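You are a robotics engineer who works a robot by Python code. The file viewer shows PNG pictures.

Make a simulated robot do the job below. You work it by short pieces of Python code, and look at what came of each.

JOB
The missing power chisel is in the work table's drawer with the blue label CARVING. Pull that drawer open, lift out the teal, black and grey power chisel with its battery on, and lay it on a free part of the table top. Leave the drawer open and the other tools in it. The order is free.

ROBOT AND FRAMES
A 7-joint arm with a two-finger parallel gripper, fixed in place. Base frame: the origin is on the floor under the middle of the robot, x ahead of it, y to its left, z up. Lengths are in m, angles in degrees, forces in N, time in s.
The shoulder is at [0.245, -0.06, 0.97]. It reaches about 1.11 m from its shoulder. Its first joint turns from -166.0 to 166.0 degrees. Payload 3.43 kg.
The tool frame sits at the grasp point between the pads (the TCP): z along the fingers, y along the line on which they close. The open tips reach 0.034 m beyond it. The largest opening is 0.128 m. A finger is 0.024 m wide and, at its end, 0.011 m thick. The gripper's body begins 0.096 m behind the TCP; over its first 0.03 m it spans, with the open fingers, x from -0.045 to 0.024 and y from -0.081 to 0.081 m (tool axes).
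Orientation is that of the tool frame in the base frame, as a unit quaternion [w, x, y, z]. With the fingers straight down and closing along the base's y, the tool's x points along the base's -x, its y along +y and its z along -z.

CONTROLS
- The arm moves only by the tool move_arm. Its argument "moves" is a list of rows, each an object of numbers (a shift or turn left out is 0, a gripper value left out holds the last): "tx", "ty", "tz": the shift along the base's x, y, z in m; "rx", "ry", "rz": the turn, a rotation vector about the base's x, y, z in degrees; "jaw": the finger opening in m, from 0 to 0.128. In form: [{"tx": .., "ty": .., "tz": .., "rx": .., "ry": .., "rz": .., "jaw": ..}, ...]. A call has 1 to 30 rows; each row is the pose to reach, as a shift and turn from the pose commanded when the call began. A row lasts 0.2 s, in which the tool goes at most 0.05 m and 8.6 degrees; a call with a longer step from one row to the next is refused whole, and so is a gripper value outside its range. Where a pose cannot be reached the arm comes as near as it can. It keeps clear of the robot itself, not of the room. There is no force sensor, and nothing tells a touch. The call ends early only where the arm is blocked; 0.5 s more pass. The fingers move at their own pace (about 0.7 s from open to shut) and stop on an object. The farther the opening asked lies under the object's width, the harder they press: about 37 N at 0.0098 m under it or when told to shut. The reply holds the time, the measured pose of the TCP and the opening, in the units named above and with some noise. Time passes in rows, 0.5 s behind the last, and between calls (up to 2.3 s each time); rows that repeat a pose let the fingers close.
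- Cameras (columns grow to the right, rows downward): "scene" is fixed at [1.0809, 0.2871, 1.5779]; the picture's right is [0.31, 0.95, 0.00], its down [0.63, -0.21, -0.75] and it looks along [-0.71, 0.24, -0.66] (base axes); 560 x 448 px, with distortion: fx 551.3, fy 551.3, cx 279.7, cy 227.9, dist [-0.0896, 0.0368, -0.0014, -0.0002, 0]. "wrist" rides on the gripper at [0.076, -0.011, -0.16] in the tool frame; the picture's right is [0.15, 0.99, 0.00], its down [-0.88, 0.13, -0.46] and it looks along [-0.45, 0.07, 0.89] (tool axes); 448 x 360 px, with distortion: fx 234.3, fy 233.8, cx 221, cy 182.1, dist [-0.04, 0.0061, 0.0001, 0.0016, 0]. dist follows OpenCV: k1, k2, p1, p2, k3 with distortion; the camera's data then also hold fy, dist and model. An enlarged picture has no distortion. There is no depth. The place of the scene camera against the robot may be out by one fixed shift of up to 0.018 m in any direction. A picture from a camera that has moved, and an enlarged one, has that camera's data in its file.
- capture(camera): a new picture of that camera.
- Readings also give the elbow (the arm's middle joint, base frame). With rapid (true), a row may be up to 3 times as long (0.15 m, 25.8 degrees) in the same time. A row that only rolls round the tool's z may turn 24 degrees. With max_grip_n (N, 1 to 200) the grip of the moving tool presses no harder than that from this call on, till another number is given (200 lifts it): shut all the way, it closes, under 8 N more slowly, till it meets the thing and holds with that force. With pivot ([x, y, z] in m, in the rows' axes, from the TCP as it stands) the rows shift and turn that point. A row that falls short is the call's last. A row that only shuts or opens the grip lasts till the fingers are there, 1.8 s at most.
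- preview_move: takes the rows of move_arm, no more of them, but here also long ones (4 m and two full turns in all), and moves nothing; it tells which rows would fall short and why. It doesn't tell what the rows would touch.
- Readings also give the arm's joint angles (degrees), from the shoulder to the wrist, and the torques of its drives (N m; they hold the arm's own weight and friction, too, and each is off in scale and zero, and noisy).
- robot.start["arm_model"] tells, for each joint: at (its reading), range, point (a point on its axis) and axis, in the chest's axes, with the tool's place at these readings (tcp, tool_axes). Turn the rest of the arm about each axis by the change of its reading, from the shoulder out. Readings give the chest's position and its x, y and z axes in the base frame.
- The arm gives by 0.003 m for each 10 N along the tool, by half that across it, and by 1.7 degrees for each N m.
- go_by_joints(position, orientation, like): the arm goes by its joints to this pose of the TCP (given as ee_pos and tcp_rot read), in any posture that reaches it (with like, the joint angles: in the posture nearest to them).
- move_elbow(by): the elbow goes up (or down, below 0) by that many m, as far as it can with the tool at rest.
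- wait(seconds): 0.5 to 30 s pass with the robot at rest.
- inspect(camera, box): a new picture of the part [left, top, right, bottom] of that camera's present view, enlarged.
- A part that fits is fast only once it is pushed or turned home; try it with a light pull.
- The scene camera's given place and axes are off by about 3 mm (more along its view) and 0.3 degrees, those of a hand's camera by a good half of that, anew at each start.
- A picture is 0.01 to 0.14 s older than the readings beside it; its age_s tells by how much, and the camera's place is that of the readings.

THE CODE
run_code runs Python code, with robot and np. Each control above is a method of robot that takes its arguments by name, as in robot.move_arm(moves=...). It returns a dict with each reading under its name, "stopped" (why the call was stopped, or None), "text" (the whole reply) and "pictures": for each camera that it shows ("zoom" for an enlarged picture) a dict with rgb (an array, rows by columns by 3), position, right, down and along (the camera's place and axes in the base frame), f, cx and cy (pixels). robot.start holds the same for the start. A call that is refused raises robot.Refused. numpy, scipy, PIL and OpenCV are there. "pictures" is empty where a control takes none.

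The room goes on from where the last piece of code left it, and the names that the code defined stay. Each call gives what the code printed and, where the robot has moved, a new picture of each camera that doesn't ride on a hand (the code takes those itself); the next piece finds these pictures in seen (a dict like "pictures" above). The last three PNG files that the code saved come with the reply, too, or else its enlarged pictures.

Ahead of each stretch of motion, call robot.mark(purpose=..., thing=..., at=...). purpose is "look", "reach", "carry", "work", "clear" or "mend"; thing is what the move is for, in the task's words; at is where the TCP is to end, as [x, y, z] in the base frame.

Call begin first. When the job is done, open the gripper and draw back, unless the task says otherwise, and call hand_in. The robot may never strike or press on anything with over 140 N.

Request:
begin()

```text
The code runs in /workdir/runs/start0.
time: 0.0
ee_pos: [0.0048, 0.5074, 1.021]
tcp_rot: [-0.001, -0.002, 1.0, 0.002]
width: 0.128
joint angles: [-90.7, 39.6, 59.4, 72.0, 83.7, 56.0, 61.1]
joint torques: [0.05, -27.58, 5.33, -12.04, 0.13, 0.14, 0.08]
elbow: [0.2082, 0.2471, 1.3087]
chest position: [0.2589, -0.0004, 0.9666]
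chest axes: [[0.9999, 0.0004, -0.0136], [-0.0004, 1.0, -0.0001], [0.0136, 0.0001, 0.9999]]
at 0 s; pictures: scene
```

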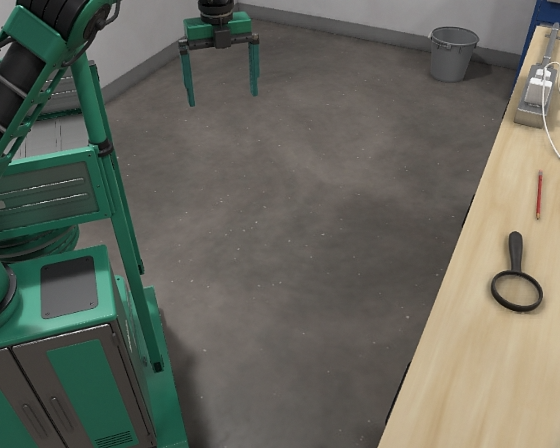

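```python
from PIL import Image
print(robot.start.keys())
print(robot.start['arm_model'])
print(robot.start['text'] if 'text' in robot.start else '')
r=robot.capture(camera='wrist')
p=r['pictures']['wrist']
print({k:v for k,v in p.items() if k!='rgb'})
Image.fromarray(p['rgb']).resize((896,720),Image.LANCZOS).save('w0.png')
r=robot.capture(camera='scene')
s=r['pictures']['scene']
print({k:v for k,v in s.items() if k!='rgb'})
Image.fromarray(s['rgb']).resize((1120,896),Image.LANCZOS).save('s0.png')
print(r['text'])
```

```text
dict_keys(['stopped', 'text', 'time', 'ee_pos', 'tcp_rot', 'width', 'joint angles', 'joint torques', 'elbow', 'chest position', 'chest axes', 'pictures', 'arm_model'])
{'at': [-90.71, 39.63, 59.43, 72.02, 83.71, 55.96, 61.11], 'range': [[-164.0, 164.0], [-84.0, 118.0], [-147.0, 147.0], [2.0, 147.0], [-84.0, 84.0], [-115.0, 115.0], [-172.0, 172.0]], 'point': [[-0.0112, -0.06, -0.1465], [-0.0132, -0.0601, 0.0034], [-0.0157, 0.0271, 0.1087], [-0.0572, 0.2464, 0.3405], [-0.3092, 0.4444, 0.3491], [-0.2735, 0.5071, 0.3019], [-0.2717, 0.5072, 0.2319]], 'axis': [[0.0136, 0.0001, -0.9999], [-0.9998, -0.0124, -0.0136], [-0.0184, 0.6377, 0.7701], [-0.5077, -0.6695, 0.5423], [-0.2485, -0.4889, -0.8362], [-0.8756, 0.4826, -0.022], [0.026, 0.0017, -0.9997]], 'slides': [False, False, False, False, False, False, False], 'tcp': [-0.267, 0.5075, 0.0509], 'tool_axes': [[-0.9997, -0.0006, -0.026], [-0.0007, 1.0, 0.0017], [0.026, 0.0017, -0.9997]]}
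time: 0.0
ee_pos: [0.0048, 0.5074, 1.021]
tcp_rot: [-0.001, -0.002, 1.0, 0.002]
width: 0.128
joint angles: [-90.7, 39.6, 59.4, 72.0, 83.7, 56.0, 61.1]
joint torques: [0.05, -27.58, 5.33, -12.04, 0.13, 0.14, 0.08]
elbow: [0.2082, 0.2471, 1.3087]
chest position: [0.2589, -0.0004, 0.9666]
chest axes: [[0.9999, 0.0004, -0.0136], [-0.0004, 1.0, -0.0001], [0.0136, 0.0001, 0.9999]]
{'position': array([-0.0696,  0.4974,  1.1808]), 'right': array([-0.1475,  0.9891,  0.0024]), 'down': array([0.8814, 0.1304, 0.454 ]), 'along': array([ 0.4487,  0.0691, -0.891 ]), 'f': 234.3, 'cx': 221.0, 'cy': 182.1, 'fy': 233.8, 'dist': array([-0.04  ,  0.0061,  0.0001,  0.0016,  0.    ]), 'model': 'radial', 'age_s': 0.078}
{'position': array([1.0809, 0.2871, 1.5779]), 'right': array([0.3148, 0.9492, 0.    ]), 'down': array([ 0.6295, -0.2088, -0.7484]), 'along': array([-0.7104,  0.2356, -0.6632]), 'f': 551.3, 'cx': 279.7, 'cy': 227.9, 'fy': 551.3, 'dist': array([-0.0896,  0.0368, -0.0014, -0.0002,  0.    ]), 'model': 'radial', 'age_s': 0.089}
taken
at 0 s; pictures: w0.png, s0.png
```

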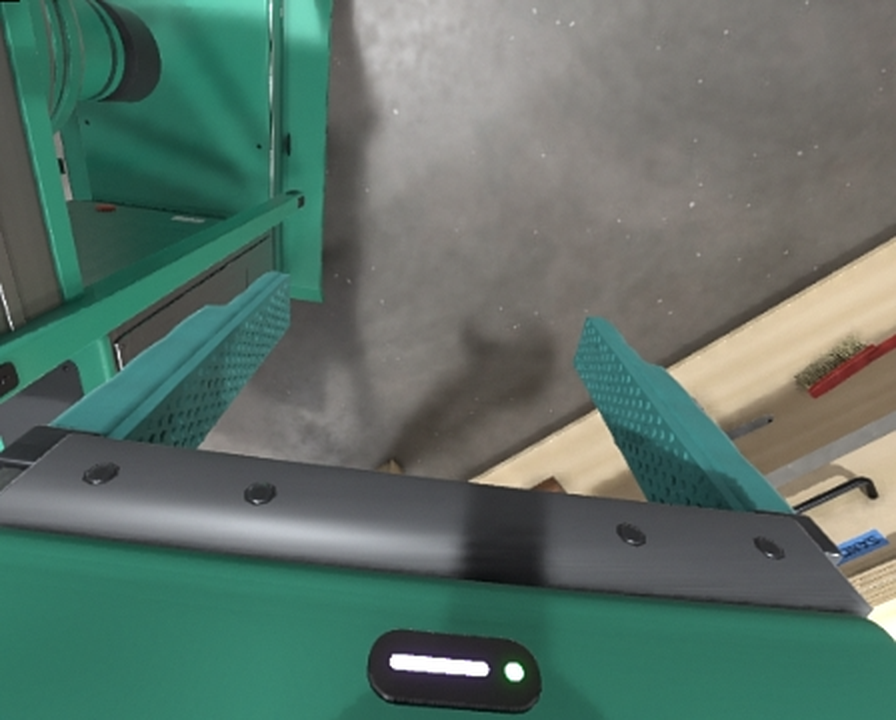

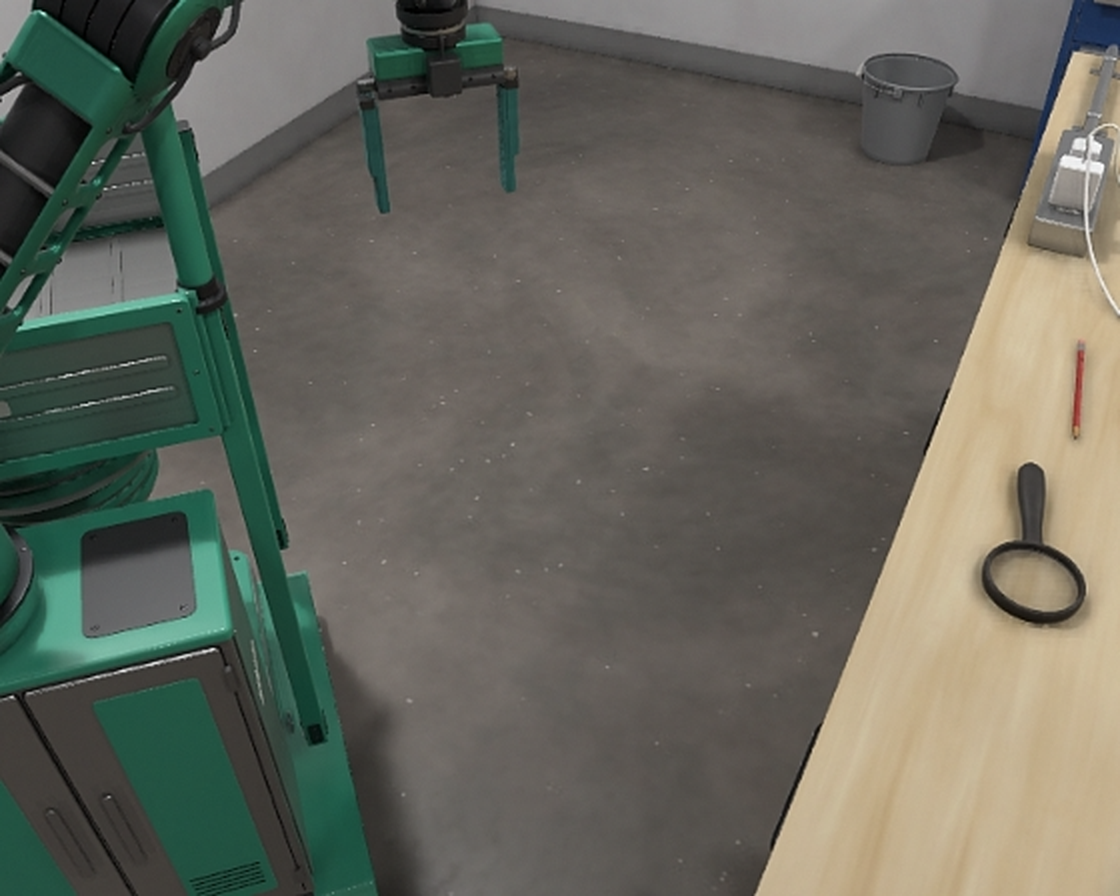

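```python
import cv2
from scipy.spatial.transform import Rotation as Rot
def K(c): return np.array([[c['f'],0,c['cx']],[0,c.get('fy',c['f']),c['cy']],[0,0,1.]])
def Rc(c): return np.array([c['right'],c['down'],c['along']]).T
def ray(c,u,v):
    d=c.get('dist'); d=np.zeros(5) if d is None else np.array(d,float)
    xy=cv2.undistortPointsIter(np.array([[[u,v]]],float),K(c),d,None,None,(3,50,1e-9))[0,0]
    w=Rc(c)@np.array([xy[0],xy[1],1.]); return w/np.linalg.norm(w)
def onz(c,u,v,z):
    w=ray(c,u,v); o=np.array(c['position']); return o+w*(z-o[2])/w[2]
def onplane(c,u,v,p0,n):
    w=ray(c,u,v); o=np.array(c['position']); return o+w*((np.array(p0)-o)@n)/(w@n)
def proj(c,P):
    d=c.get('dist'); d=np.zeros(5) if d is None else np.array(d,float)
    q=(np.atleast_2d(P)-np.array(c['position']))@Rc(c)
    return cv2.projectPoints(q.reshape(-1,1,3),np.zeros(3),np.zeros(3),K(c),d)[0].reshape(-1,2)
def tri(obs):
    A=np.zeros((3,3));b=np.zeros(3)
    for c,u,v in obs:
        w=ray(c,u,v);M=np.eye(3)-np.outer(w,w);A+=M;b+=M@np.array(c['position'])
    P=np.linalg.solve(A,b)
    return P,[np.round(proj(c,P)[0]-[u,v],1) for c,u,v in obs]
np.set_printoptions(precision=4,suppress=True)
W0=p;S0=s
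for z in (0.75,0.85,0.95):
    print(z,[onz(s,u/2,v/2,z) for u,v in [(757,893),(920,460),(1005,240),(1073,52)]])
z=robot.inspect(camera='wrist',box=[328,200,448,320])
Image.fromarray(z['pictures']['zoom']['rgb']).save('z1.png')
z=robot.inspect(camera='scene',box=[400,0,560,224])
Image.fromarray(z['pictures']['zoom']['rgb']).save('z2.png')
z=robot.inspect(camera='scene',box=[340,224,560,448])
Image.fromarray(z['pictures']['zoom']['rgb']).save('z3.png')
print({k:v for k,v in z['pictures']['zoom'].items() if k!='rgb'})
```

```text
0.75 [array([0.7389, 0.5653, 0.75  ]), array([0.3304, 0.9683, 0.75  ]), array([-0.0554,  1.3609,  0.75  ]), array([-0.6457,  1.9539,  0.75  ])]
0.85 [array([0.7802, 0.5317, 0.85  ]), array([0.421 , 0.8861, 0.85  ]), array([0.0818, 1.2312, 0.85  ]), array([-0.4371,  1.7526,  0.85  ])]
0.95 [array([0.8215, 0.4981, 0.95  ]), array([0.5117, 0.8038, 0.95  ]), array([0.2191, 1.1015, 0.95  ]), array([-0.2286,  1.5513,  0.95  ])]
{'position': array([1.0809, 0.2871, 1.5779]), 'right': array([0.3148, 0.9492, 0.    ]), 'down': array([ 0.6295, -0.2088, -0.7484]), 'along': array([-0.7104,  0.2356, -0.6632]), 'f': 1058.0, 'cx': -11.3, 'cy': 7.4, 'age_s': 0.089}
at 0 s; pictures: z1.png, z2.png, z3.png
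```

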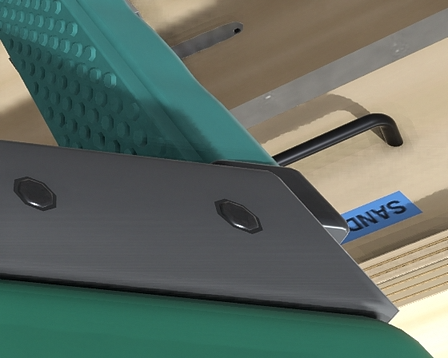

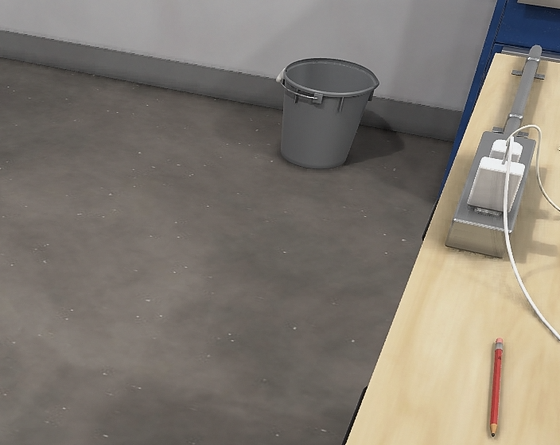

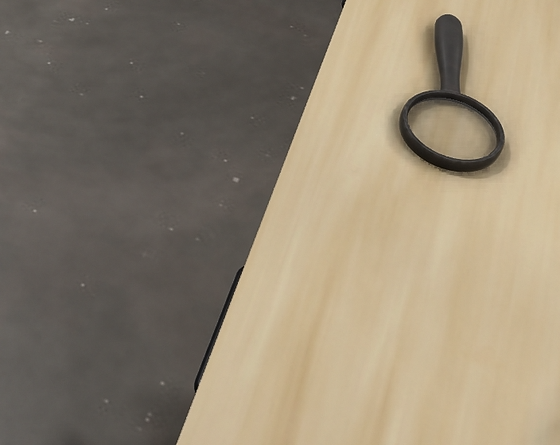

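```python
z=robot.inspect(camera='wrist',box=[373,230,448,320]); Z=z['pictures']['zoom']
print(Z['rgb'].shape,Z['f'])
Image.fromarray(Z['rgb']).resize((Z['rgb'].shape[1]*2,Z['rgb'].shape[0]*2),Image.LANCZOS).save('z1.png')
# table edge in the scene picture
img=S0['rgb'].astype(float)
pts=[]
for v in range(130,445,8):
    row=img[v,:,0]
    u=np.where((row>150)&(np.arange(560)>340))[0][0]
    a=row[u-3];b=row[u+3]
    seg=row[u-3:u+4]; 
    ue=u+3.5-np.sum((seg-a)/(b-a))
    pts.append((ue,v))
rays=np.array([ray(S0,u,v) for u,v in pts])
n=np.linalg.svd(rays)[2][-1]; print('plane normal',n, 'edge dir',np.cross(n,[0,0,1])/np.linalg.norm(n[:2]))
nS=n
for zz in (0.75,0.8,0.85,0.9): print(zz,onz(S0,*pts[0],zz),onz(S0,*pts[-1],zz))
```

```text
(358, 448, 3) 881.8
plane normal [ 0.7069  0.705  -0.0571] edge dir [ 0.7061 -0.7081  0.    ]
0.75 [-0.011   1.3148  0.75  ] [0.7323 0.5695 0.75  ]
0.8 [0.0549 1.2528 0.8   ] [0.7533 0.5524 0.8   ]
0.85 [0.1209 1.1907 0.85  ] [0.7744 0.5354 0.85  ]
0.9 [0.1868 1.1286 0.9   ] [0.7954 0.5183 0.9   ]
at 0 s; pictures: z1.png
```

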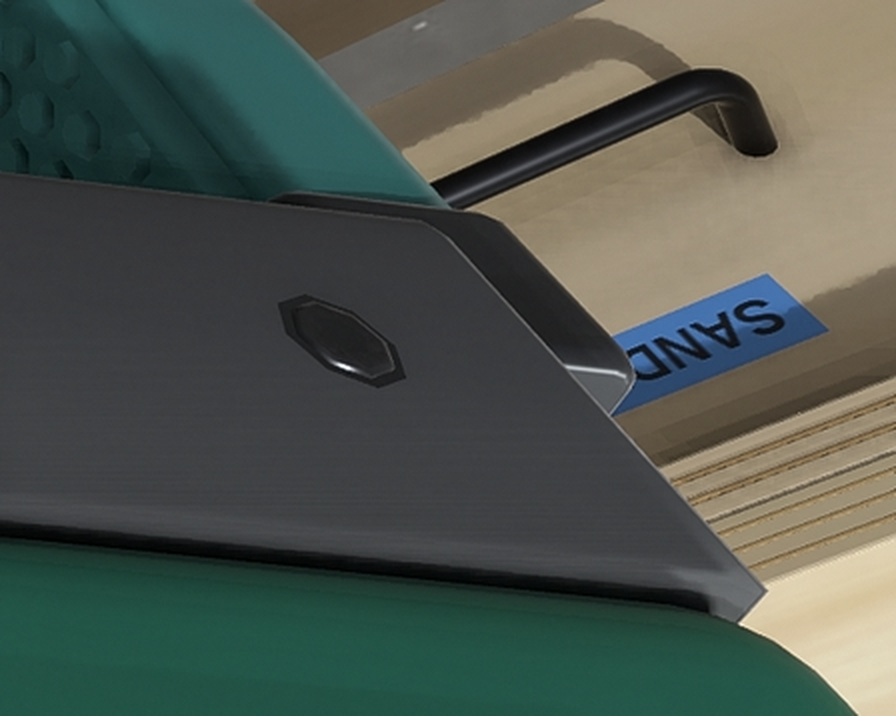

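```python
for u,v in [(770,588),(894,537)]:
    print('top edge',onplane(Z,u/2,v/2,S0['position'],nS))
P=onplane(Z,770/2,588/2,S0['position'],nS)
nT=np.array([0.708,0.706,0]);nT/=np.linalg.norm(nT); eT=np.array([nT[1],-nT[0],0])
print('d',P@nT)
for u,v in [(670,467),(894,379)]:
    print('bottom edge',onplane(Z,u/2,v/2,P,nT))
for dd in (0,0.02,0.04):
  for nm,u,v in [('foot',755,148),('label',800,305)]:
    Q=onplane(Z,u/2,v/2,P+nT*dd,nT);print(dd,nm,Q,Q@eT)
for nm,u,v in [('h1a',409,363),('h1b',386,425),('h2a',474,195),('h2b',462,228),('h3a',507,107),('h3b',502,120)]:
    for zz in (0.75,0.8):
        Q=onz(S0,u,v,zz);print(nm,zz,Q,'d',Q@nT,'e',Q@eT)
print('shoulder e',np.array([.245,-.06,0])@eT,'d',np.array([.245,-.06,0])@nT, 'tcp',np.array(robot.start['ee_pos'])@eT,np.array(robot.start['ee_pos'])@nT)
```

```text
top edge [0.3024 1.0109 0.8764]
top edge [0.2798 1.0335 0.8751]
d 0.9279158197034101
bottom edge [0.3009 1.0124 0.8402]
bottom edge [0.2587 1.0547 0.8398]
0 foot [0.2421 1.0713 0.7649] -0.5876165033447668
0 label [0.2604 1.053  0.8127] -0.5618248915541316
0.02 foot [0.2521 1.0896 0.7516] -0.593567448248554
0.02 label [0.2709 1.0708 0.8009] -0.566951800826784
0.04 foot [0.2621 1.108  0.7383] -0.5995183931523415
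0.04 label [0.2814 1.0885 0.7892] -0.5720787100994366
h1a 0.75 [0.613 0.686 0.75 ] d 0.9184289162316083 e -0.05292007849287913
h1a 0.8 [0.6412 0.6619 0.8   ] d 0.9214296477158178 e -0.015907596630184706
h1b 0.75 [0.709  0.5931 0.75  ] d 0.9208562041850161 e 0.08065145895279559
h1b 0.8 [0.7315 0.5746 0.8   ] d 0.9237103426052443 e 0.10959705245664983
h2a 0.75 [0.229  1.0725 0.75  ] d 0.9194936318741107 e -0.5977402342735053
h2a 0.8 [0.2805 1.0251 0.8   ] d 0.922430061169499 e -0.5278240106678088
h2b 0.75 [0.3259 0.9765 0.75  ] d 0.9202777456829175 e -0.4613944704832998
h2b 0.8 [0.3715 0.9349 0.8   ] d 0.9231668193913505 e -0.399712681216908
h3a 0.75 [-0.1178  1.4225  0.75  ] d 0.9210804010887675 e -1.0904595467935765
h3a 0.8 [-0.0454  1.354   0.8   ] d 0.9239209994133468 e -0.9907861476521832
h3b 0.75 [-0.0559  1.3594  0.75  ] d 0.920327761859562 e -1.0020637127743028
h3b 0.8 [0.0128 1.2947 0.8   ] d 0.9232138149026583 e -0.9077288710685462
shoulder e 0.21548232477325582 d 0.13111966942573144 tcp -0.35590378957295427 0.3616770556278215
at 0 s; pictures: none, as the robot has not moved
```

```python
from scipy.spatial.transform import Slerp
UP=np.array([0,0,1.])
def T(e,d,z): return eT*e+nT*d+UP*z
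def inT(P): P=np.array(P); return np.array([P@eT,P@nT,P[2]])
def q2R(q): return Rot.from_quat([q[1],q[2],q[3],q[0]])
def R2q(R): q=R.as_quat(); return [q[3],q[0],q[1],q[2]]
def Rtilt(t):  # fingers toward the table, t degrees below level, closing in the vertical plane
    t=np.radians(t); zt=nT*np.cos(t)-UP*np.sin(t); xt=-eT; return Rot.from_matrix(np.array([xt,np.cross(zt,xt),zt]).T)
cmdP=np.array(robot.start['ee_pos']);cmdR=q2R(robot.start['tcp_rot'])
def rows_of(poses):
    out=[]
    for P,R,j in poses:
        d=P-cmdP; rv=np.degrees((R*cmdR.inv()).as_rotvec())
        row=dict(tx=float(d[0]),ty=float(d[1]),tz=float(d[2]),rx=float(rv[0]),ry=float(rv[1]),rz=float(rv[2]))
        if j is not None: row['jaw']=float(j)
        out.append(row)
    return out
def ease(n,a=0.25):
    t=np.linspace(0,1,2001); v=np.minimum(1,np.minimum(t,1-t)/a+0.08); s=np.cumsum(v); s=(s-s[0])/(s[-1]-s[0])
    return np.interp(np.arange(1,n+1)/n,t,s)
def path(ctrl,R1,j0=None,j1=None,step=0.04,astep=7.0,P0=None,R0=None,rspan=(0,1),n=None):
    # Bezier through control points, eased; turning on the way
    P0=cmdP if P0 is None else P0; R0=cmdR if R0 is None else R0
    C=np.array([P0]+list(ctrl)); tt=np.linspace(0,1,400)
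    from math import comb
    k=len(C)-1; B=sum(comb(k,i)*((1-tt)**(k-i)*tt**i)[:,None]*C[i] for i in range(k+1))
    L=np.r_[0,np.cumsum(np.linalg.norm(np.diff(B,axis=0),axis=1))]
    sl=Slerp([0,1],Rot.concatenate([R0,R1]))
    for n in range(n or 1,200):
        s=ease(n); Ps=np.array([[np.interp(x*L[-1],L,B[:,i]) for i in range(3)] for x in s]) if L[-1]>1e-6 else np.array([C[-1]]*n)
        Rs=sl(np.clip((s-rspan[0])/(rspan[1]-rspan[0]),0,1))
        dp=np.linalg.norm(np.diff(np.vstack([P0,Ps]),axis=0),axis=1).max()
        allR=Rot.concatenate([R0,Rs]); da=np.degrees((allR[1:]*allR[:-1].inv()).magnitude()).max()
        if dp<=step and da<=astep: break
    return [(Ps[i],Rs[i],None if j1 is None else j0+(j1-j0)*s[i]) for i in range(n)]
def show(r):
    print('t',r['time'],'stopped',r['stopped'],'tcp(e,d,z)',inT(r['ee_pos']),'cmd',inT(cmdP),'ang err',np.degrees((q2R(r['tcp_rot'])*cmdR.inv()).as_rotvec()).round(2),'w',r['width'])
    print('q',r['joint angles'],'tau',r['joint torques'],'elbow',inT(r['elbow']))
def go(poses,**kw):
    global cmdP,cmdR,last
    r=robot.move_arm(moves=rows_of(poses),**kw); last=r
    cmdP,cmdR=poses[-1][0].copy(),poses[-1][1]
    show(r)
    if r['stopped']: print(r['text'])
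    return r
def prev(poses):
    r=robot.preview_move(moves=rows_of(poses)); print(r['text']); return r
def snap(name,cam='wrist',k=2):
    c=robot.capture(camera=cam)['pictures'][cam]; h,w=c['rgb'].shape[:2]
    Image.fromarray(c['rgb']).resize((w*k,h*k),Image.LANCZOS).save(name+'.png'); return c
def zoom(name,box,cam='wrist',k=2):
    c=robot.inspect(camera=cam,box=[int(b) for b in box])['pictures']['zoom']; h,w=c['rgb'].shape[:2]
    Image.fromarray(c['rgb']).resize((w*k,h*k),Image.LANCZOS).save(name+'.png'); return c
p1=path([T(0.014,0.62,0.88)],Rtilt(25),0.128,0.06)
print(len(p1)); prev(p1)
prev([p1[len(p1)//2],p1[-1],(T(0.014,0.905,0.755),Rtilt(25),None),(T(0.014,0.7,0.755),Rtilt(25),None),(T(0.014,0.55,0.755),Rtilt(25),None),(T(0.014,0.48,0.755),Rtilt(25),None)])
```

```text
15
would fall short: row 7, 8, 9, 10, 11, 12, 13, 14, 15 (row 7: the arm would meet the robot's body; short by 0.03 m and 5.0 degrees; no clear posture reaches the last pose from here; it does with the tool turned by [-11.0, 11.0, 0.0] degrees about the base axes)
would fall short: row 1, 2, 3, 5, 6 (row 1: the arm would meet the robot's body; short by 0.072 m and 12.0 degrees; no clear posture reaches the last pose from here)
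at 0 s; pictures: scene
```

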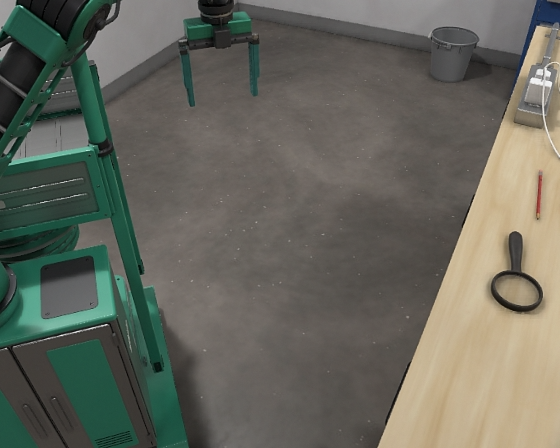

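```python
print('strut foot',tri([(S0,157,367),(W0,150,100)]))
print('base corner',tri([(S0,187,444),(W0,160,151)]))
for zz in (0.6,0.7,0.8): print(zz,onz(S0,105,245,zz),onz(S0,115,320,zz),onz(S0,0,347,zz))
def Rty(t,yaw): return Rot.from_rotvec([0,0,np.radians(yaw)])*Rtilt(t)
def pv(poses):
    try: return robot.preview_move(moves=rows_of(poses))['text']
    except robot.Refused as ex: return 'REFUSED '+str(ex)
for t,yaw in [(25,0),(35,0),(45,0),(55,0),(25,-20),(35,-20),(45,-20),(25,20),(35,20)]:
    R=Rty(t,yaw)
    ps=[(T(-0.1,0.68,0.95),R,None),(T(0.014,0.78,0.85),R,None)]+[(T(0.014,d,0.755),R,None) for d in (0.91,0.8,0.7,0.65,0.6,0.55,0.5)]
    print(t,yaw,pv(ps))
```

```text
strut foot (array([0.0954, 0.2397, 0.2203]), [array([0.7, 0. ]), array([-0.6, -0.2])])
base corner (array([0.3257, 0.2741, 0.1615]), [array([ 0.6, -0. ]), array([-0.4, -0.1])])
0.6 [-0.0458  0.1811  0.6   ] [0.2152 0.1803 0.6   ] [ 0.215  -0.0723  0.6   ]
0.7 [0.0694 0.192  0.7   ] [0.3038 0.1912 0.7   ] [ 0.3036 -0.0355  0.7   ]
0.8 [0.1846 0.2028 0.8   ] [0.3923 0.2021 0.8   ] [0.3921 0.0012 0.8   ]
25 0 would fall short: row 7, 8, 9 (row 7: joint 5, 7 at its end (1 is at the shoulder); short by 0.053 m and 0.0 degrees; no clear posture reaches the last pose from here)
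35 0 would fall short: row 8, 9 (row 8: joint 4 at its end (1 is at the shoulder); short by 0.045 m and 0.0 degrees; no clear posture reaches the last pose from here; it does with the tool turned by [-21.0, 21.0, 0.0] degrees about the base axes)
45 0 would fall short: row 8, 9 (row 8: joint 4 at its end (1 is at the shoulder); short by 0.019 m and 0.0 degrees; no clear posture reaches the last pose from here; it does with the tool turned by [-13.0, 2.0, -7.0] degrees about the base axes)
55 0 would fall short: row 9 (row 9: joint 4 at its end (1 is at the shoulder); short by 0.038 m and 0.0 degrees; no clear posture reaches the last pose from here; it does with the tool turned by [-11.0, 11.0, 0.0] degrees about the base axes)
25 -20 would fall short: row 7, 8, 9 (row 7: joint 5, 7 at its end (1 is at the shoulder); short by 0.053 m and 1.0 degrees; no clear posture reaches the last pose from here; it does with the tool turned by [-13.0, 27.0, 0.0] degrees about the base axes)
35 -20 would fall short: row 8, 9 (row 8: joint 5, 7 at its end (1 is at the shoulder); short by 0.041 m and 0.0 degrees; no clear posture reaches the last pose from here; it does with the tool turned by [-13.0, 27.0, 0.0] degrees about the base axes)
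45 -20 would fall short: row 9 (row 9: the arm would meet the robot's body; short by 0.032 m and 0.0 degrees; no clear posture reaches the last pose from here; it does with the tool turned by [-6.0, 14.0, 0.0] degrees about the base axes)
25 20 would fall short: row 7, 8, 9 (row 7: joint 4 at its end (1 is at the shoulder); short by 0.037 m and 0.0 degrees; no clear posture reaches the last pose from here)
35 20 would fall short: row 7, 8, 9 (row 7: joint 4 at its end (1 is at the shoulder); short by 0.019 m and 0.0 degrees; no clear posture reaches the last pose from here)
at 0 s; pictures: scene
```

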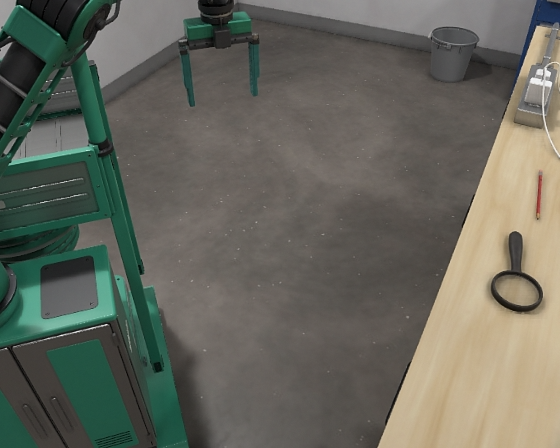

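```python
p1=path([T(-0.27,0.62,1.0),T(0.014,0.62,0.95),T(0.014,0.75,0.865)],Rtilt(35),0.128,0.05)
print(len(p1),pv(p1))
print(pv(p1+[(T(0.014,d,0.755),Rtilt(35),None) for d in (0.91,0.8,0.7,0.65,0.62,0.6,0.58)]))
```

```text
19 every row is in reach
would fall short: row 26 (row 26: joint 4 at its end (1 is at the shoulder); short by 0.014 m and 0.0 degrees; no clear posture reaches the last pose from here; it does with the tool turned by [-11.0, 11.0, 0.0] degrees about the base axes)
at 0 s; pictures: scene
```

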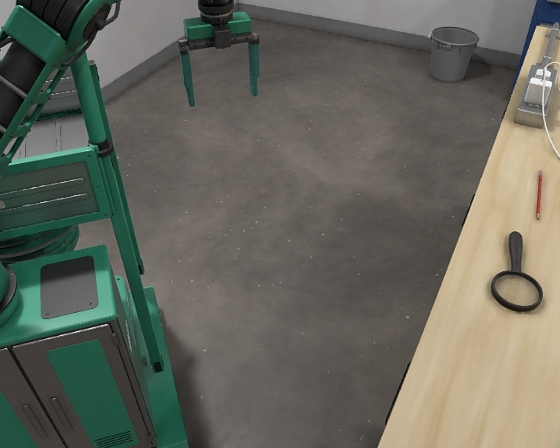

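```python
robot.mark(purpose='reach',thing='handle of the drawer labelled CARVING',at=list(p1[-1][0]))
r=go(p1)
W1=snap('w1'); print(inT(W1['position']))
```

```text
t 4.3 stopped None tcp(e,d,z) [0.0137 0.7522 0.8656] cmd [0.014 0.75  0.865] ang err [-0.05  0.24 -0.18] w 0.0499
q [-40.9, 37.9, 52.1, 125.9, 56.7, -25.3, 116.7] tau [1.49, -24.17, 5.19, -9.02, 0.83, -0.84, 0.04] elbow [0.2044 0.4325 1.3163]
[-0.0628  0.6151  0.9495]
at 4 s; pictures: scene, w1.png
```

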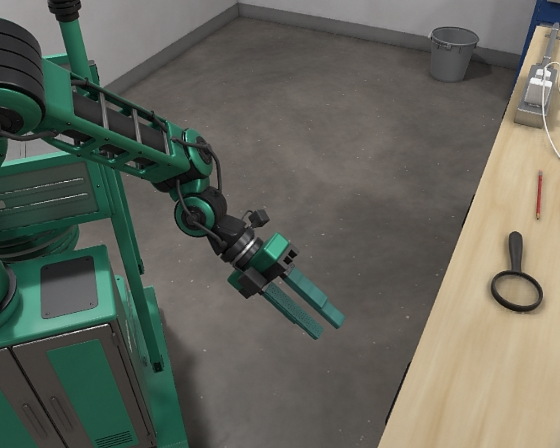

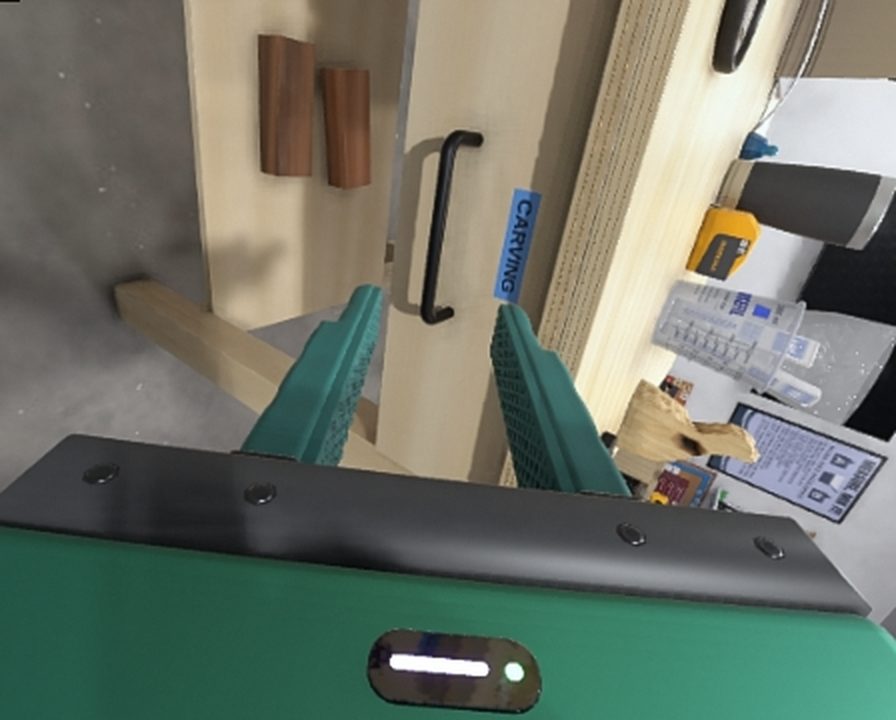

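```python
Z1=zoom('z1',[160,50,310,170]); Z2=zoom('z2',[360,350,435,440],cam='scene'); Z3=zoom('z3',[248,0,448,260])
print(Z1['rgb'].shape,Z2['rgb'].shape,Z3['rgb'].shape)
```

```text
(358, 448, 3) (445, 560, 3) (358, 448, 3)
at 4 s; pictures: z1.png, z2.png, z3.png
```

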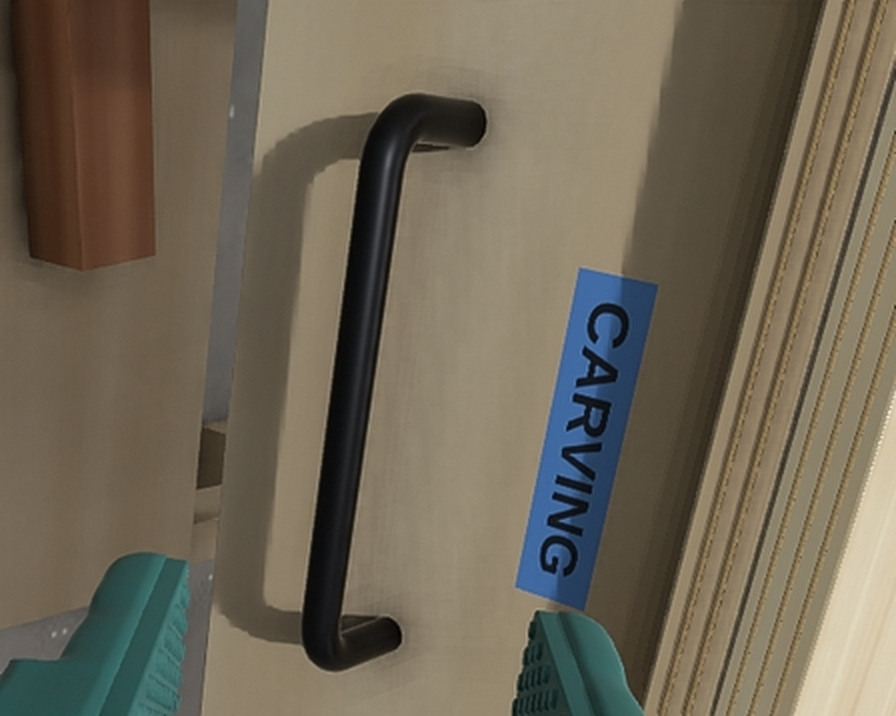

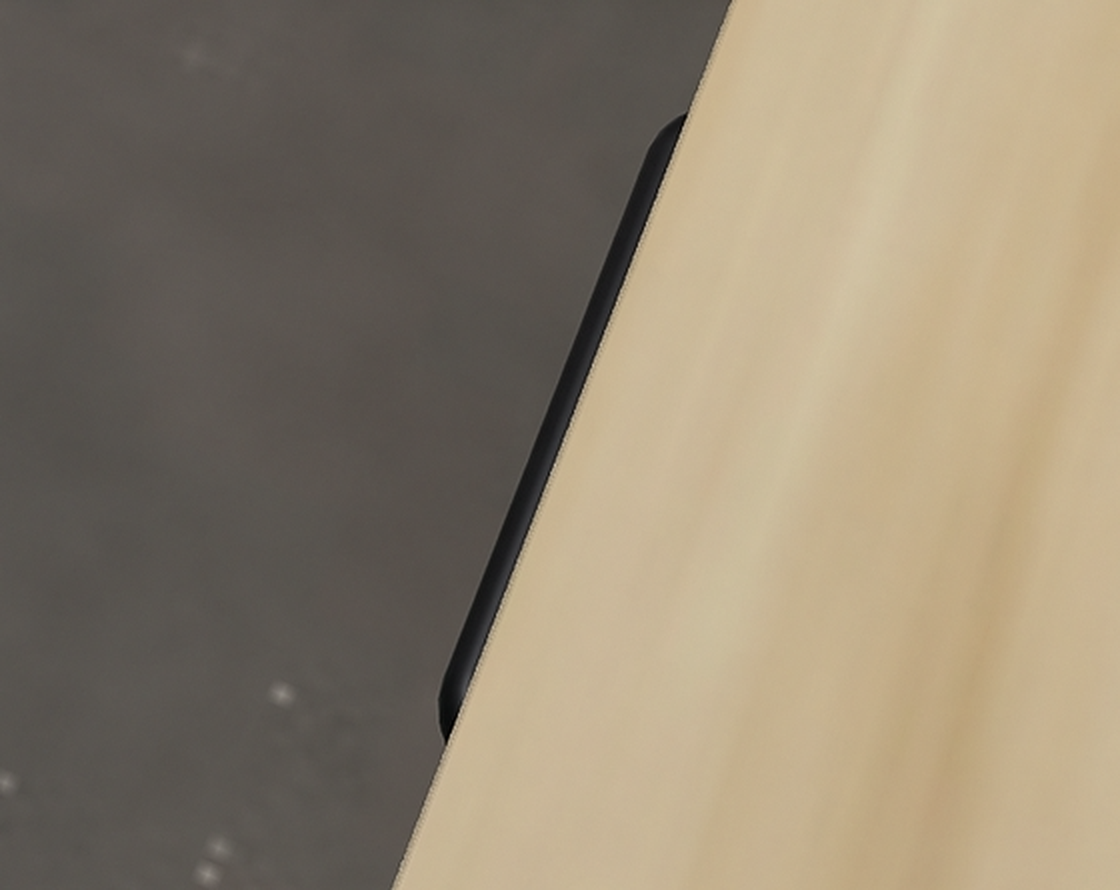

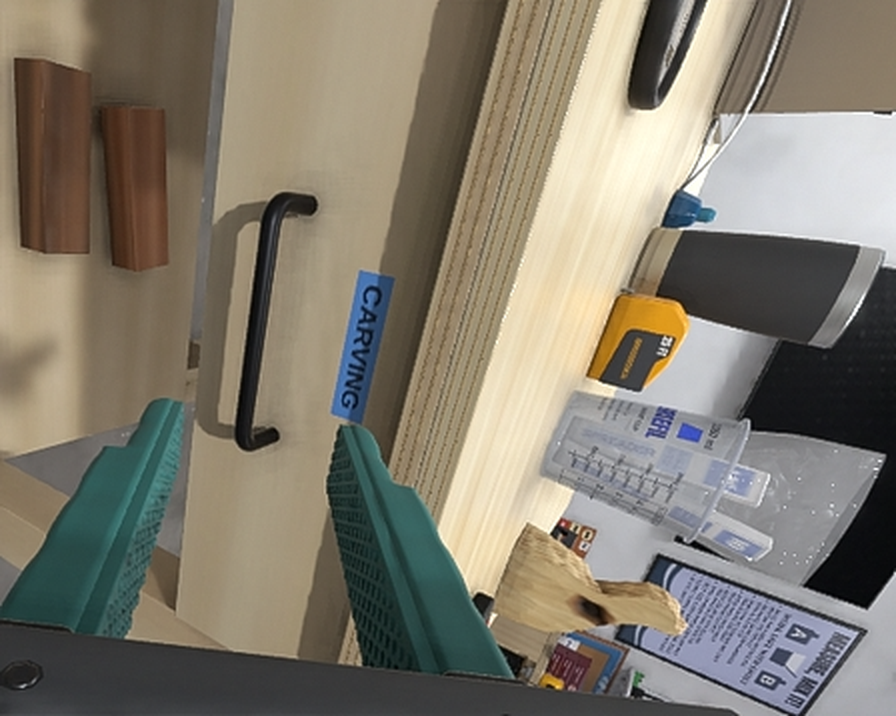

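```python
def line2d(c,u,v):  # ray in the (d,z) section
    return inT(c['position'])[1:], inT(ray(c,u,v))[1:]
def isect(a,b):
    t=np.linalg.solve(np.array([a[1],-b[1]]).T,b[0]-a[0]); return a[0]+a[1]*t[0]
# table top edge
for uv in [(598,10),(515,260),(440,520)]:
    print('top edge W0/W1',isect(line2d(Z,385,294),line2d(Z3,uv[0]/2,uv[1]/2)),' S/W1',isect(line2d(S0,*pts[-5]),line2d(Z3,uv[0]/2,uv[1]/2)))
for uv in [(822,5),(645,710)]:
    print('bottom edge W0/W1',isect(line2d(Z,335,233.5),line2d(Z1,uv[0]/2,uv[1]/2)))
for uv in [(382,170),(352,400),(323,620)]:
    print('bar W0/W1',isect(line2d(Z,290,69),line2d(Z1,uv[0]/2,uv[1]/2)),' S(outer)/W1',isect(line2d(Z2,545/2,423/2),line2d(Z1,uv[0]/2,uv[1]/2)))
print('foot W0/W1',isect(line2d(Z,755/2,146/2),line2d(Z1,476/2,123/2)))
print('label low W0/W1',isect(line2d(Z,767/2,275/2),line2d(Z1,580/2,268/2)))
print('label high W0/W1',isect(line2d(Z,828/2,332/2),line2d(Z1,658/2,285/2)))
print('label e', inT(onplane(Z1,290,134,nT*0.955,nT)), inT(onplane(Z1,515/2,588/2,nT*0.955,nT)))
for d in (0.945,0.955,0.965):
    print(d,'feet',inT(onplane(Z1,476/2,123/2,nT*d,nT)),inT(onplane(Z1,393/2,635/2,nT*d,nT)),'front low',inT(onplane(Z1,267/2,5/2,nT*d,nT)),inT(onplane(W1,376/2,443/2,nT*d,nT)))
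print('scene ends',inT(onz(Z2,686/2,114/2,0.75)),inT(onz(Z2,447/2,744/2,0.75)))
Z4=zoom('z1',[270,270,370,350],cam='scene')
Rm=q2R(last['tcp_rot']);Pm=np.array(last['ee_pos'])
for sy in (-1,1):
  for sx in (-1,1): print(sy,sx,proj(Z4,Pm+Rm.apply([sx*0.006,sy*0.025,0.034]))*2, proj(Z3,Pm+Rm.apply([sx*0.006,sy*0.025,0.034]))*2)
```

```text
top edge W0/W1 [0.9339 0.8734]  S/W1 [0.9281 0.8748]
top edge W0/W1 [0.9433 0.8689]  S/W1 [0.928  0.8727]
top edge W0/W1 [0.9321 0.8743]  S/W1 [0.9281 0.8753]
bottom edge W0/W1 [0.9369 0.8353]
bottom edge W0/W1 [0.9318 0.8381]
bar W0/W1 [0.9884 0.6962]  S(outer)/W1 [0.917  0.7446]
bar W0/W1 [0.9743 0.7062]  S(outer)/W1 [0.917 0.745]
bar W0/W1 [0.9638 0.7135]  S(outer)/W1 [0.917  0.7452]
foot W0/W1 [0.9586 0.7439]
label low W0/W1 [0.9667 0.7779]
label high W0/W1 [0.9624 0.8026]
label e [-0.0283  0.955   0.7836] [0.0585 0.955  0.7835]
0.945 feet [-0.0574  0.945   0.752 ] [0.0812 0.945  0.7519] front low [-0.077   0.945   0.6815] [0.2621 0.945  0.682 ]
0.955 feet [-0.0572  0.955   0.746 ] [0.0856 0.955  0.7459] front low [-0.0775  0.955   0.6733] [0.272  0.955  0.6739]
0.965 feet [-0.0571  0.965   0.7401] [0.09   0.965  0.7399] front low [-0.0779  0.965   0.6652] [0.2818 0.965  0.6658]
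scene ends [-0.0582  0.921   0.75  ] [0.0823 0.9212 0.75  ]
-1 -1 [[518.3753 729.9362]] [[186.4568 450.0754]]
-1 1 [[550.1166 673.6051]] [[189.6605 416.6999]]
1 -1 [[709.9112 630.5108]] [[331.1391 469.5551]]
1 1 [[741.2541 572.7502]] [[338.0842 437.2228]]
at 4 s; pictures: z1.png
```

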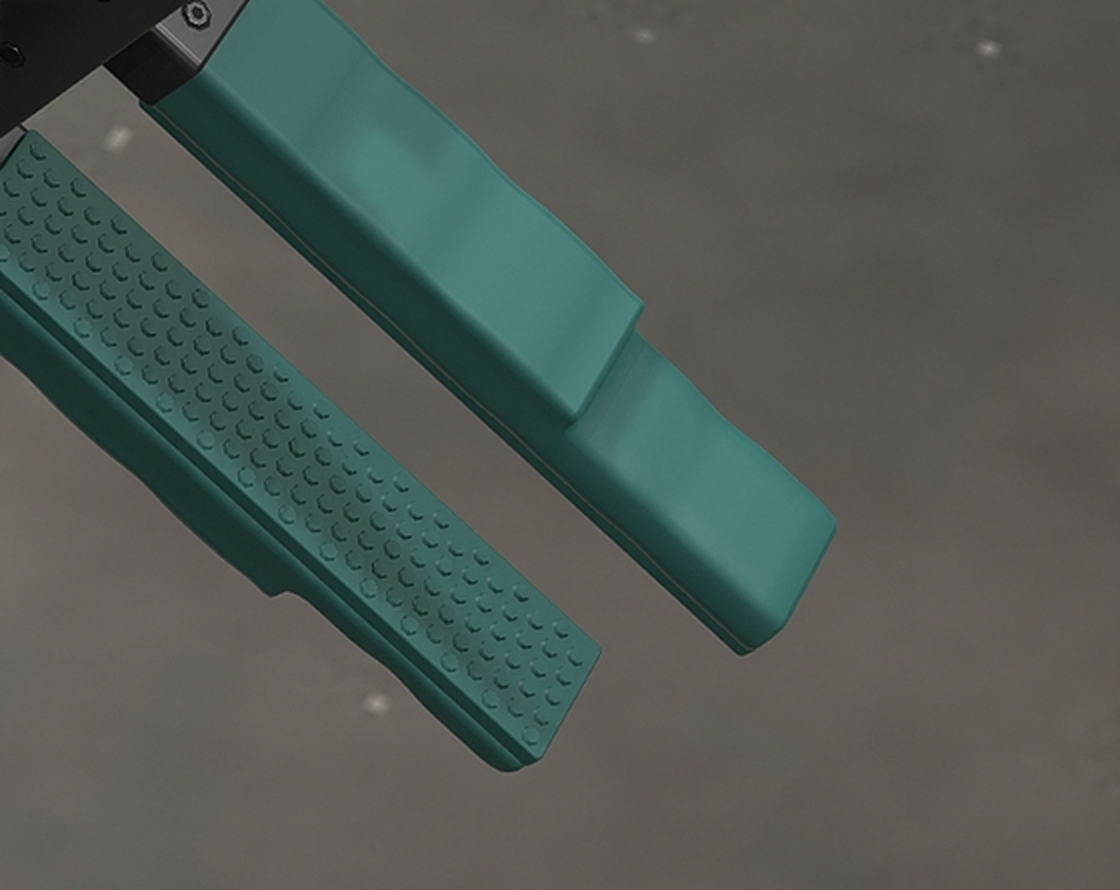

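```python
zt=Rtilt(35).apply([0,0,1])
B=T(0.014,0.919,0.7437); G=B-0.017*zt
p2=path([G-0.08*zt,G],Rtilt(35),0.05,0.034,step=0.03)
print(len(p2),pv(p2))
robot.mark(purpose='reach',thing='handle of the drawer labelled CARVING',at=list(G))
r=go(p2)
W2=snap('w2'); Z5=zoom('z1',[160,90,310,230]); Z6=zoom('z2',[330,320,450,440],cam='scene')
```

```text
9 every row is in reach
t 6.5 stopped None tcp(e,d,z) [0.0149 0.9048 0.7551] cmd [0.014  0.9051 0.7535] ang err [0.25 0.17 0.03] w 0.0352
q [-40.6, 57.5, 44.1, 101.1, 44.2, -31.2, 94.3] tau [2.03, -29.83, 5.86, -9.8, 0.13, -0.87, 0.13] elbow [0.2168 0.5321 1.1898]
at 6 s; pictures: scene, w2.png, z1.png, z2.png
```

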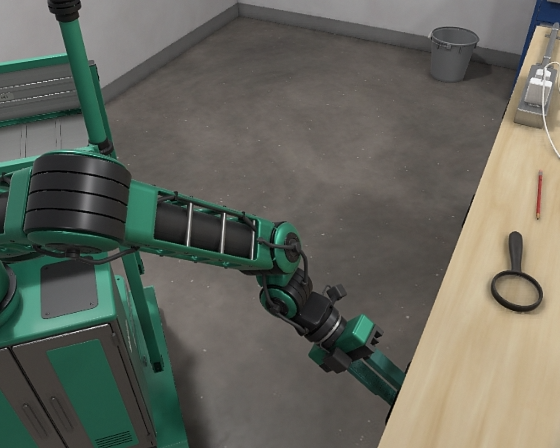

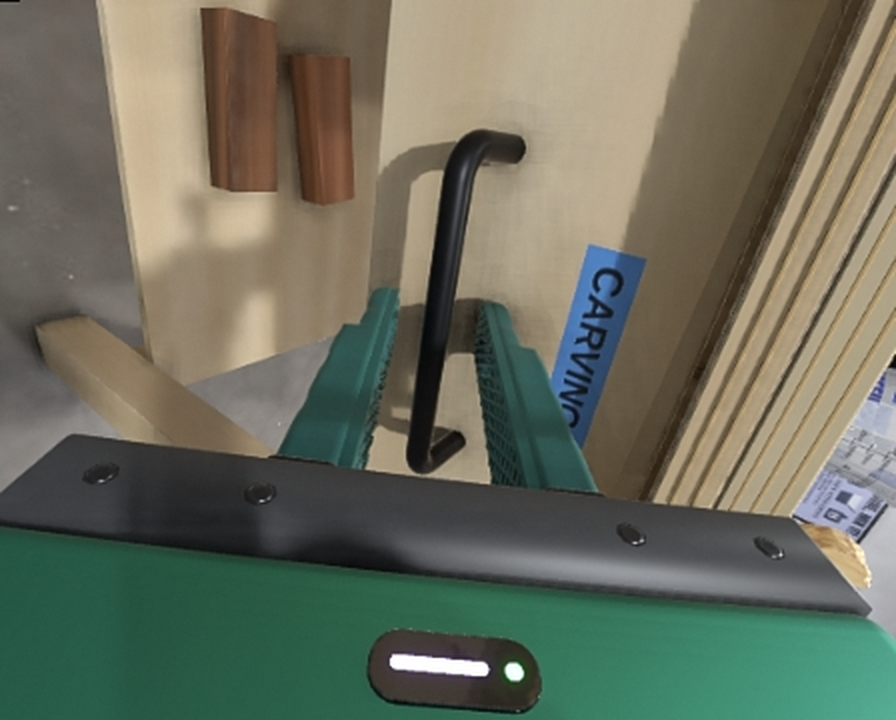

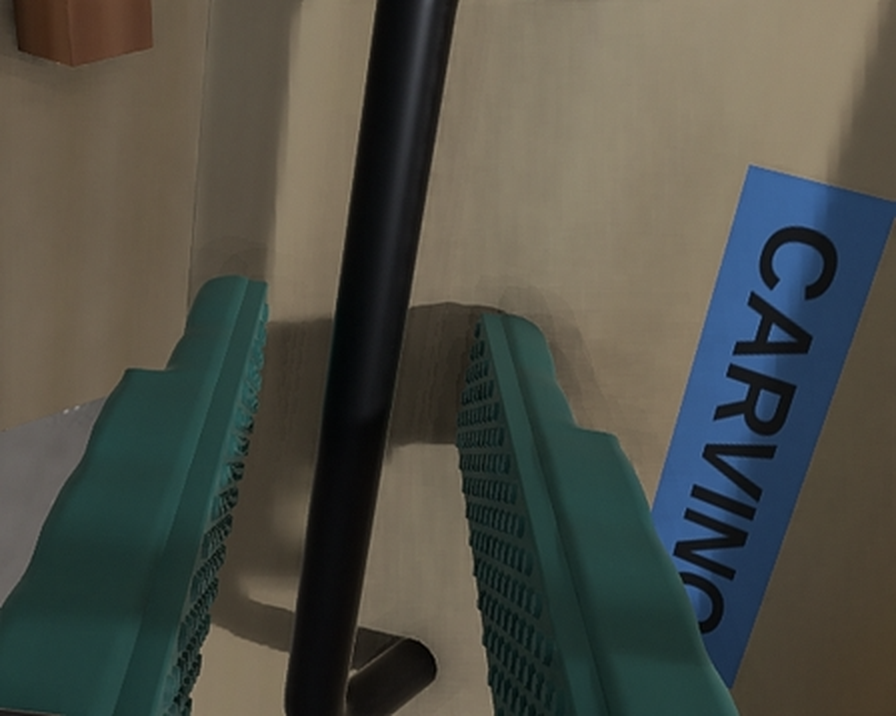

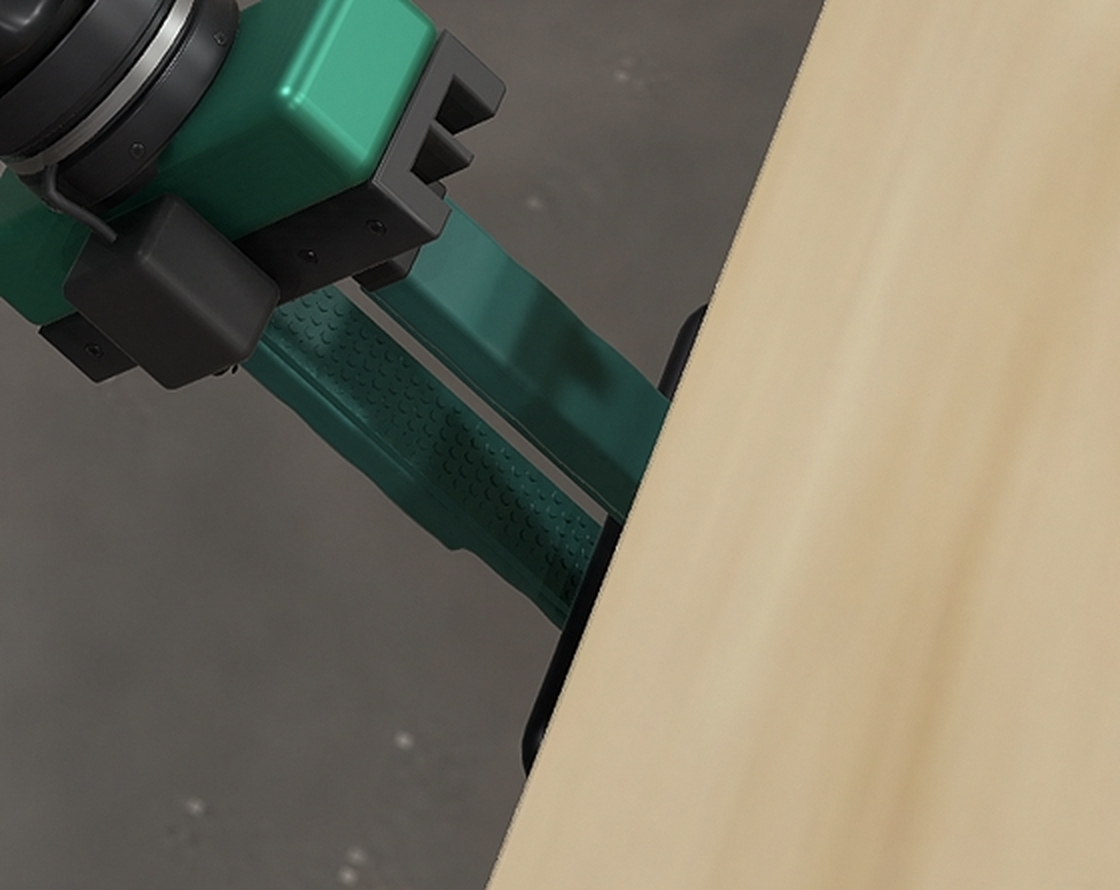

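```python
for nm,a,b in [('foot1',(476,123),(519,148)),('foot2',(393,635),(459,440)),('label',(580,268),(588,245)),('label2',(658,285),(646,259))]:
    P,e=tri([(Z1,a[0]/2,a[1]/2),(W2,b[0]/2,b[1]/2)]);print(nm,inT(P),e)
print('edge bottom',isect(line2d(Z1,411,2.5),line2d(W2,652/2,499/2)),isect(line2d(Z1,645/2,355),line2d(W2,865/2,2/2)))
print('edge top',isect(line2d(Z3,220,260),line2d(W2,793/2,517/2)))
# bar diameter ratio
for c,a,b in [(Z1,(331,400),(372,400)),(Z5,(336,315),(408,315))]:
    ang=np.arccos(ray(c,a[0]/2,a[1]/2)@ray(c,b[0]/2,b[1]/2)); Pp=onplane(c,(a[0]+b[0])/4,a[1]/2,nT*0.919,nT); print(inT(Pp),ang*np.linalg.norm(Pp-c['position']))
print(pv([(G-nT*x,Rtilt(35+max(0,x-0.2)*100),None) for x in np.arange(0.04,0.41,0.02)]))
```

```text
foot1 [-0.0576  0.9588  0.7438] [array([ 0.1, -0.9]), array([-0.1,  0.5])]
foot2 [0.0839 0.9503 0.7477] [array([-1.4,  0.1]), array([ 0.8, -0. ])]
label [-0.0282  0.9545  0.7838] [array([-0.2,  0.4]), array([ 0.2, -0.2])]
label2 [-0.0286  0.9533  0.8064] [array([ 0.1, -0.2]), array([-0.1,  0.1])]
edge bottom [0.9221 0.8406] [0.9284 0.8393]
edge top [0.9194 0.8774]
[0.0116 0.919  0.7434] 0.010783103982014314
[0.002  0.919  0.7423] 0.011419415993746697
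would fall short: row 17, 18, 19 (row 17: joint 4 at its end (1 is at the shoulder); short by 0.007 m and 1.0 degrees; no clear posture reaches the last pose from here; it does with the tool turned by [-11.0, 11.0, 0.0] degrees about the base axes)
at 6 s; pictures: scene
```

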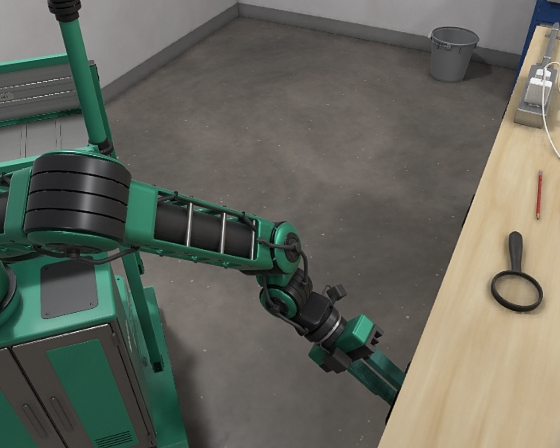

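```python
robot.mark(purpose='work',thing='pull open the drawer labelled CARVING',at=list(G-nT*0.26))
r=go([(G,Rtilt(35),0.0)])
if 0.005<r['width']<0.015:
    p3=path([G-nT*0.26],Rtilt(35),step=0.022)
    print(len(p3))
    r=go(p3)
W3=snap('w3'); S3=snap('s3','scene')
```

```text
t 7.5 stopped None tcp(e,d,z) [0.0143 0.9065 0.7539] cmd [0.014  0.9051 0.7535] ang err [-0.24  0.32  0.12] w 0.0108
q [-40.7, 57.6, 43.9, 100.8, 44.2, -30.6, 93.8] tau [0.51, -31.65, 6.08, -10.08, 0.47, -1.12, 0.44] elbow [0.2183 0.5332 1.1879]
15
t 11.1 stopped None tcp(e,d,z) [0.0165 0.6494 0.7549] cmd [0.014  0.6451 0.7535] ang err [-0.25 -0.12 -0.1 ] w 0.0108
q [-64.1, 47.8, 34.5, 140.2, 72.3, -36.8, 152.2] tau [-3.82, -25.29, 5.05, -3.53, 1.18, -1.23, 0.5] elbow [0.0739 0.4625 1.2518]
at 11 s; pictures: scene, w3.png, s3.png
```

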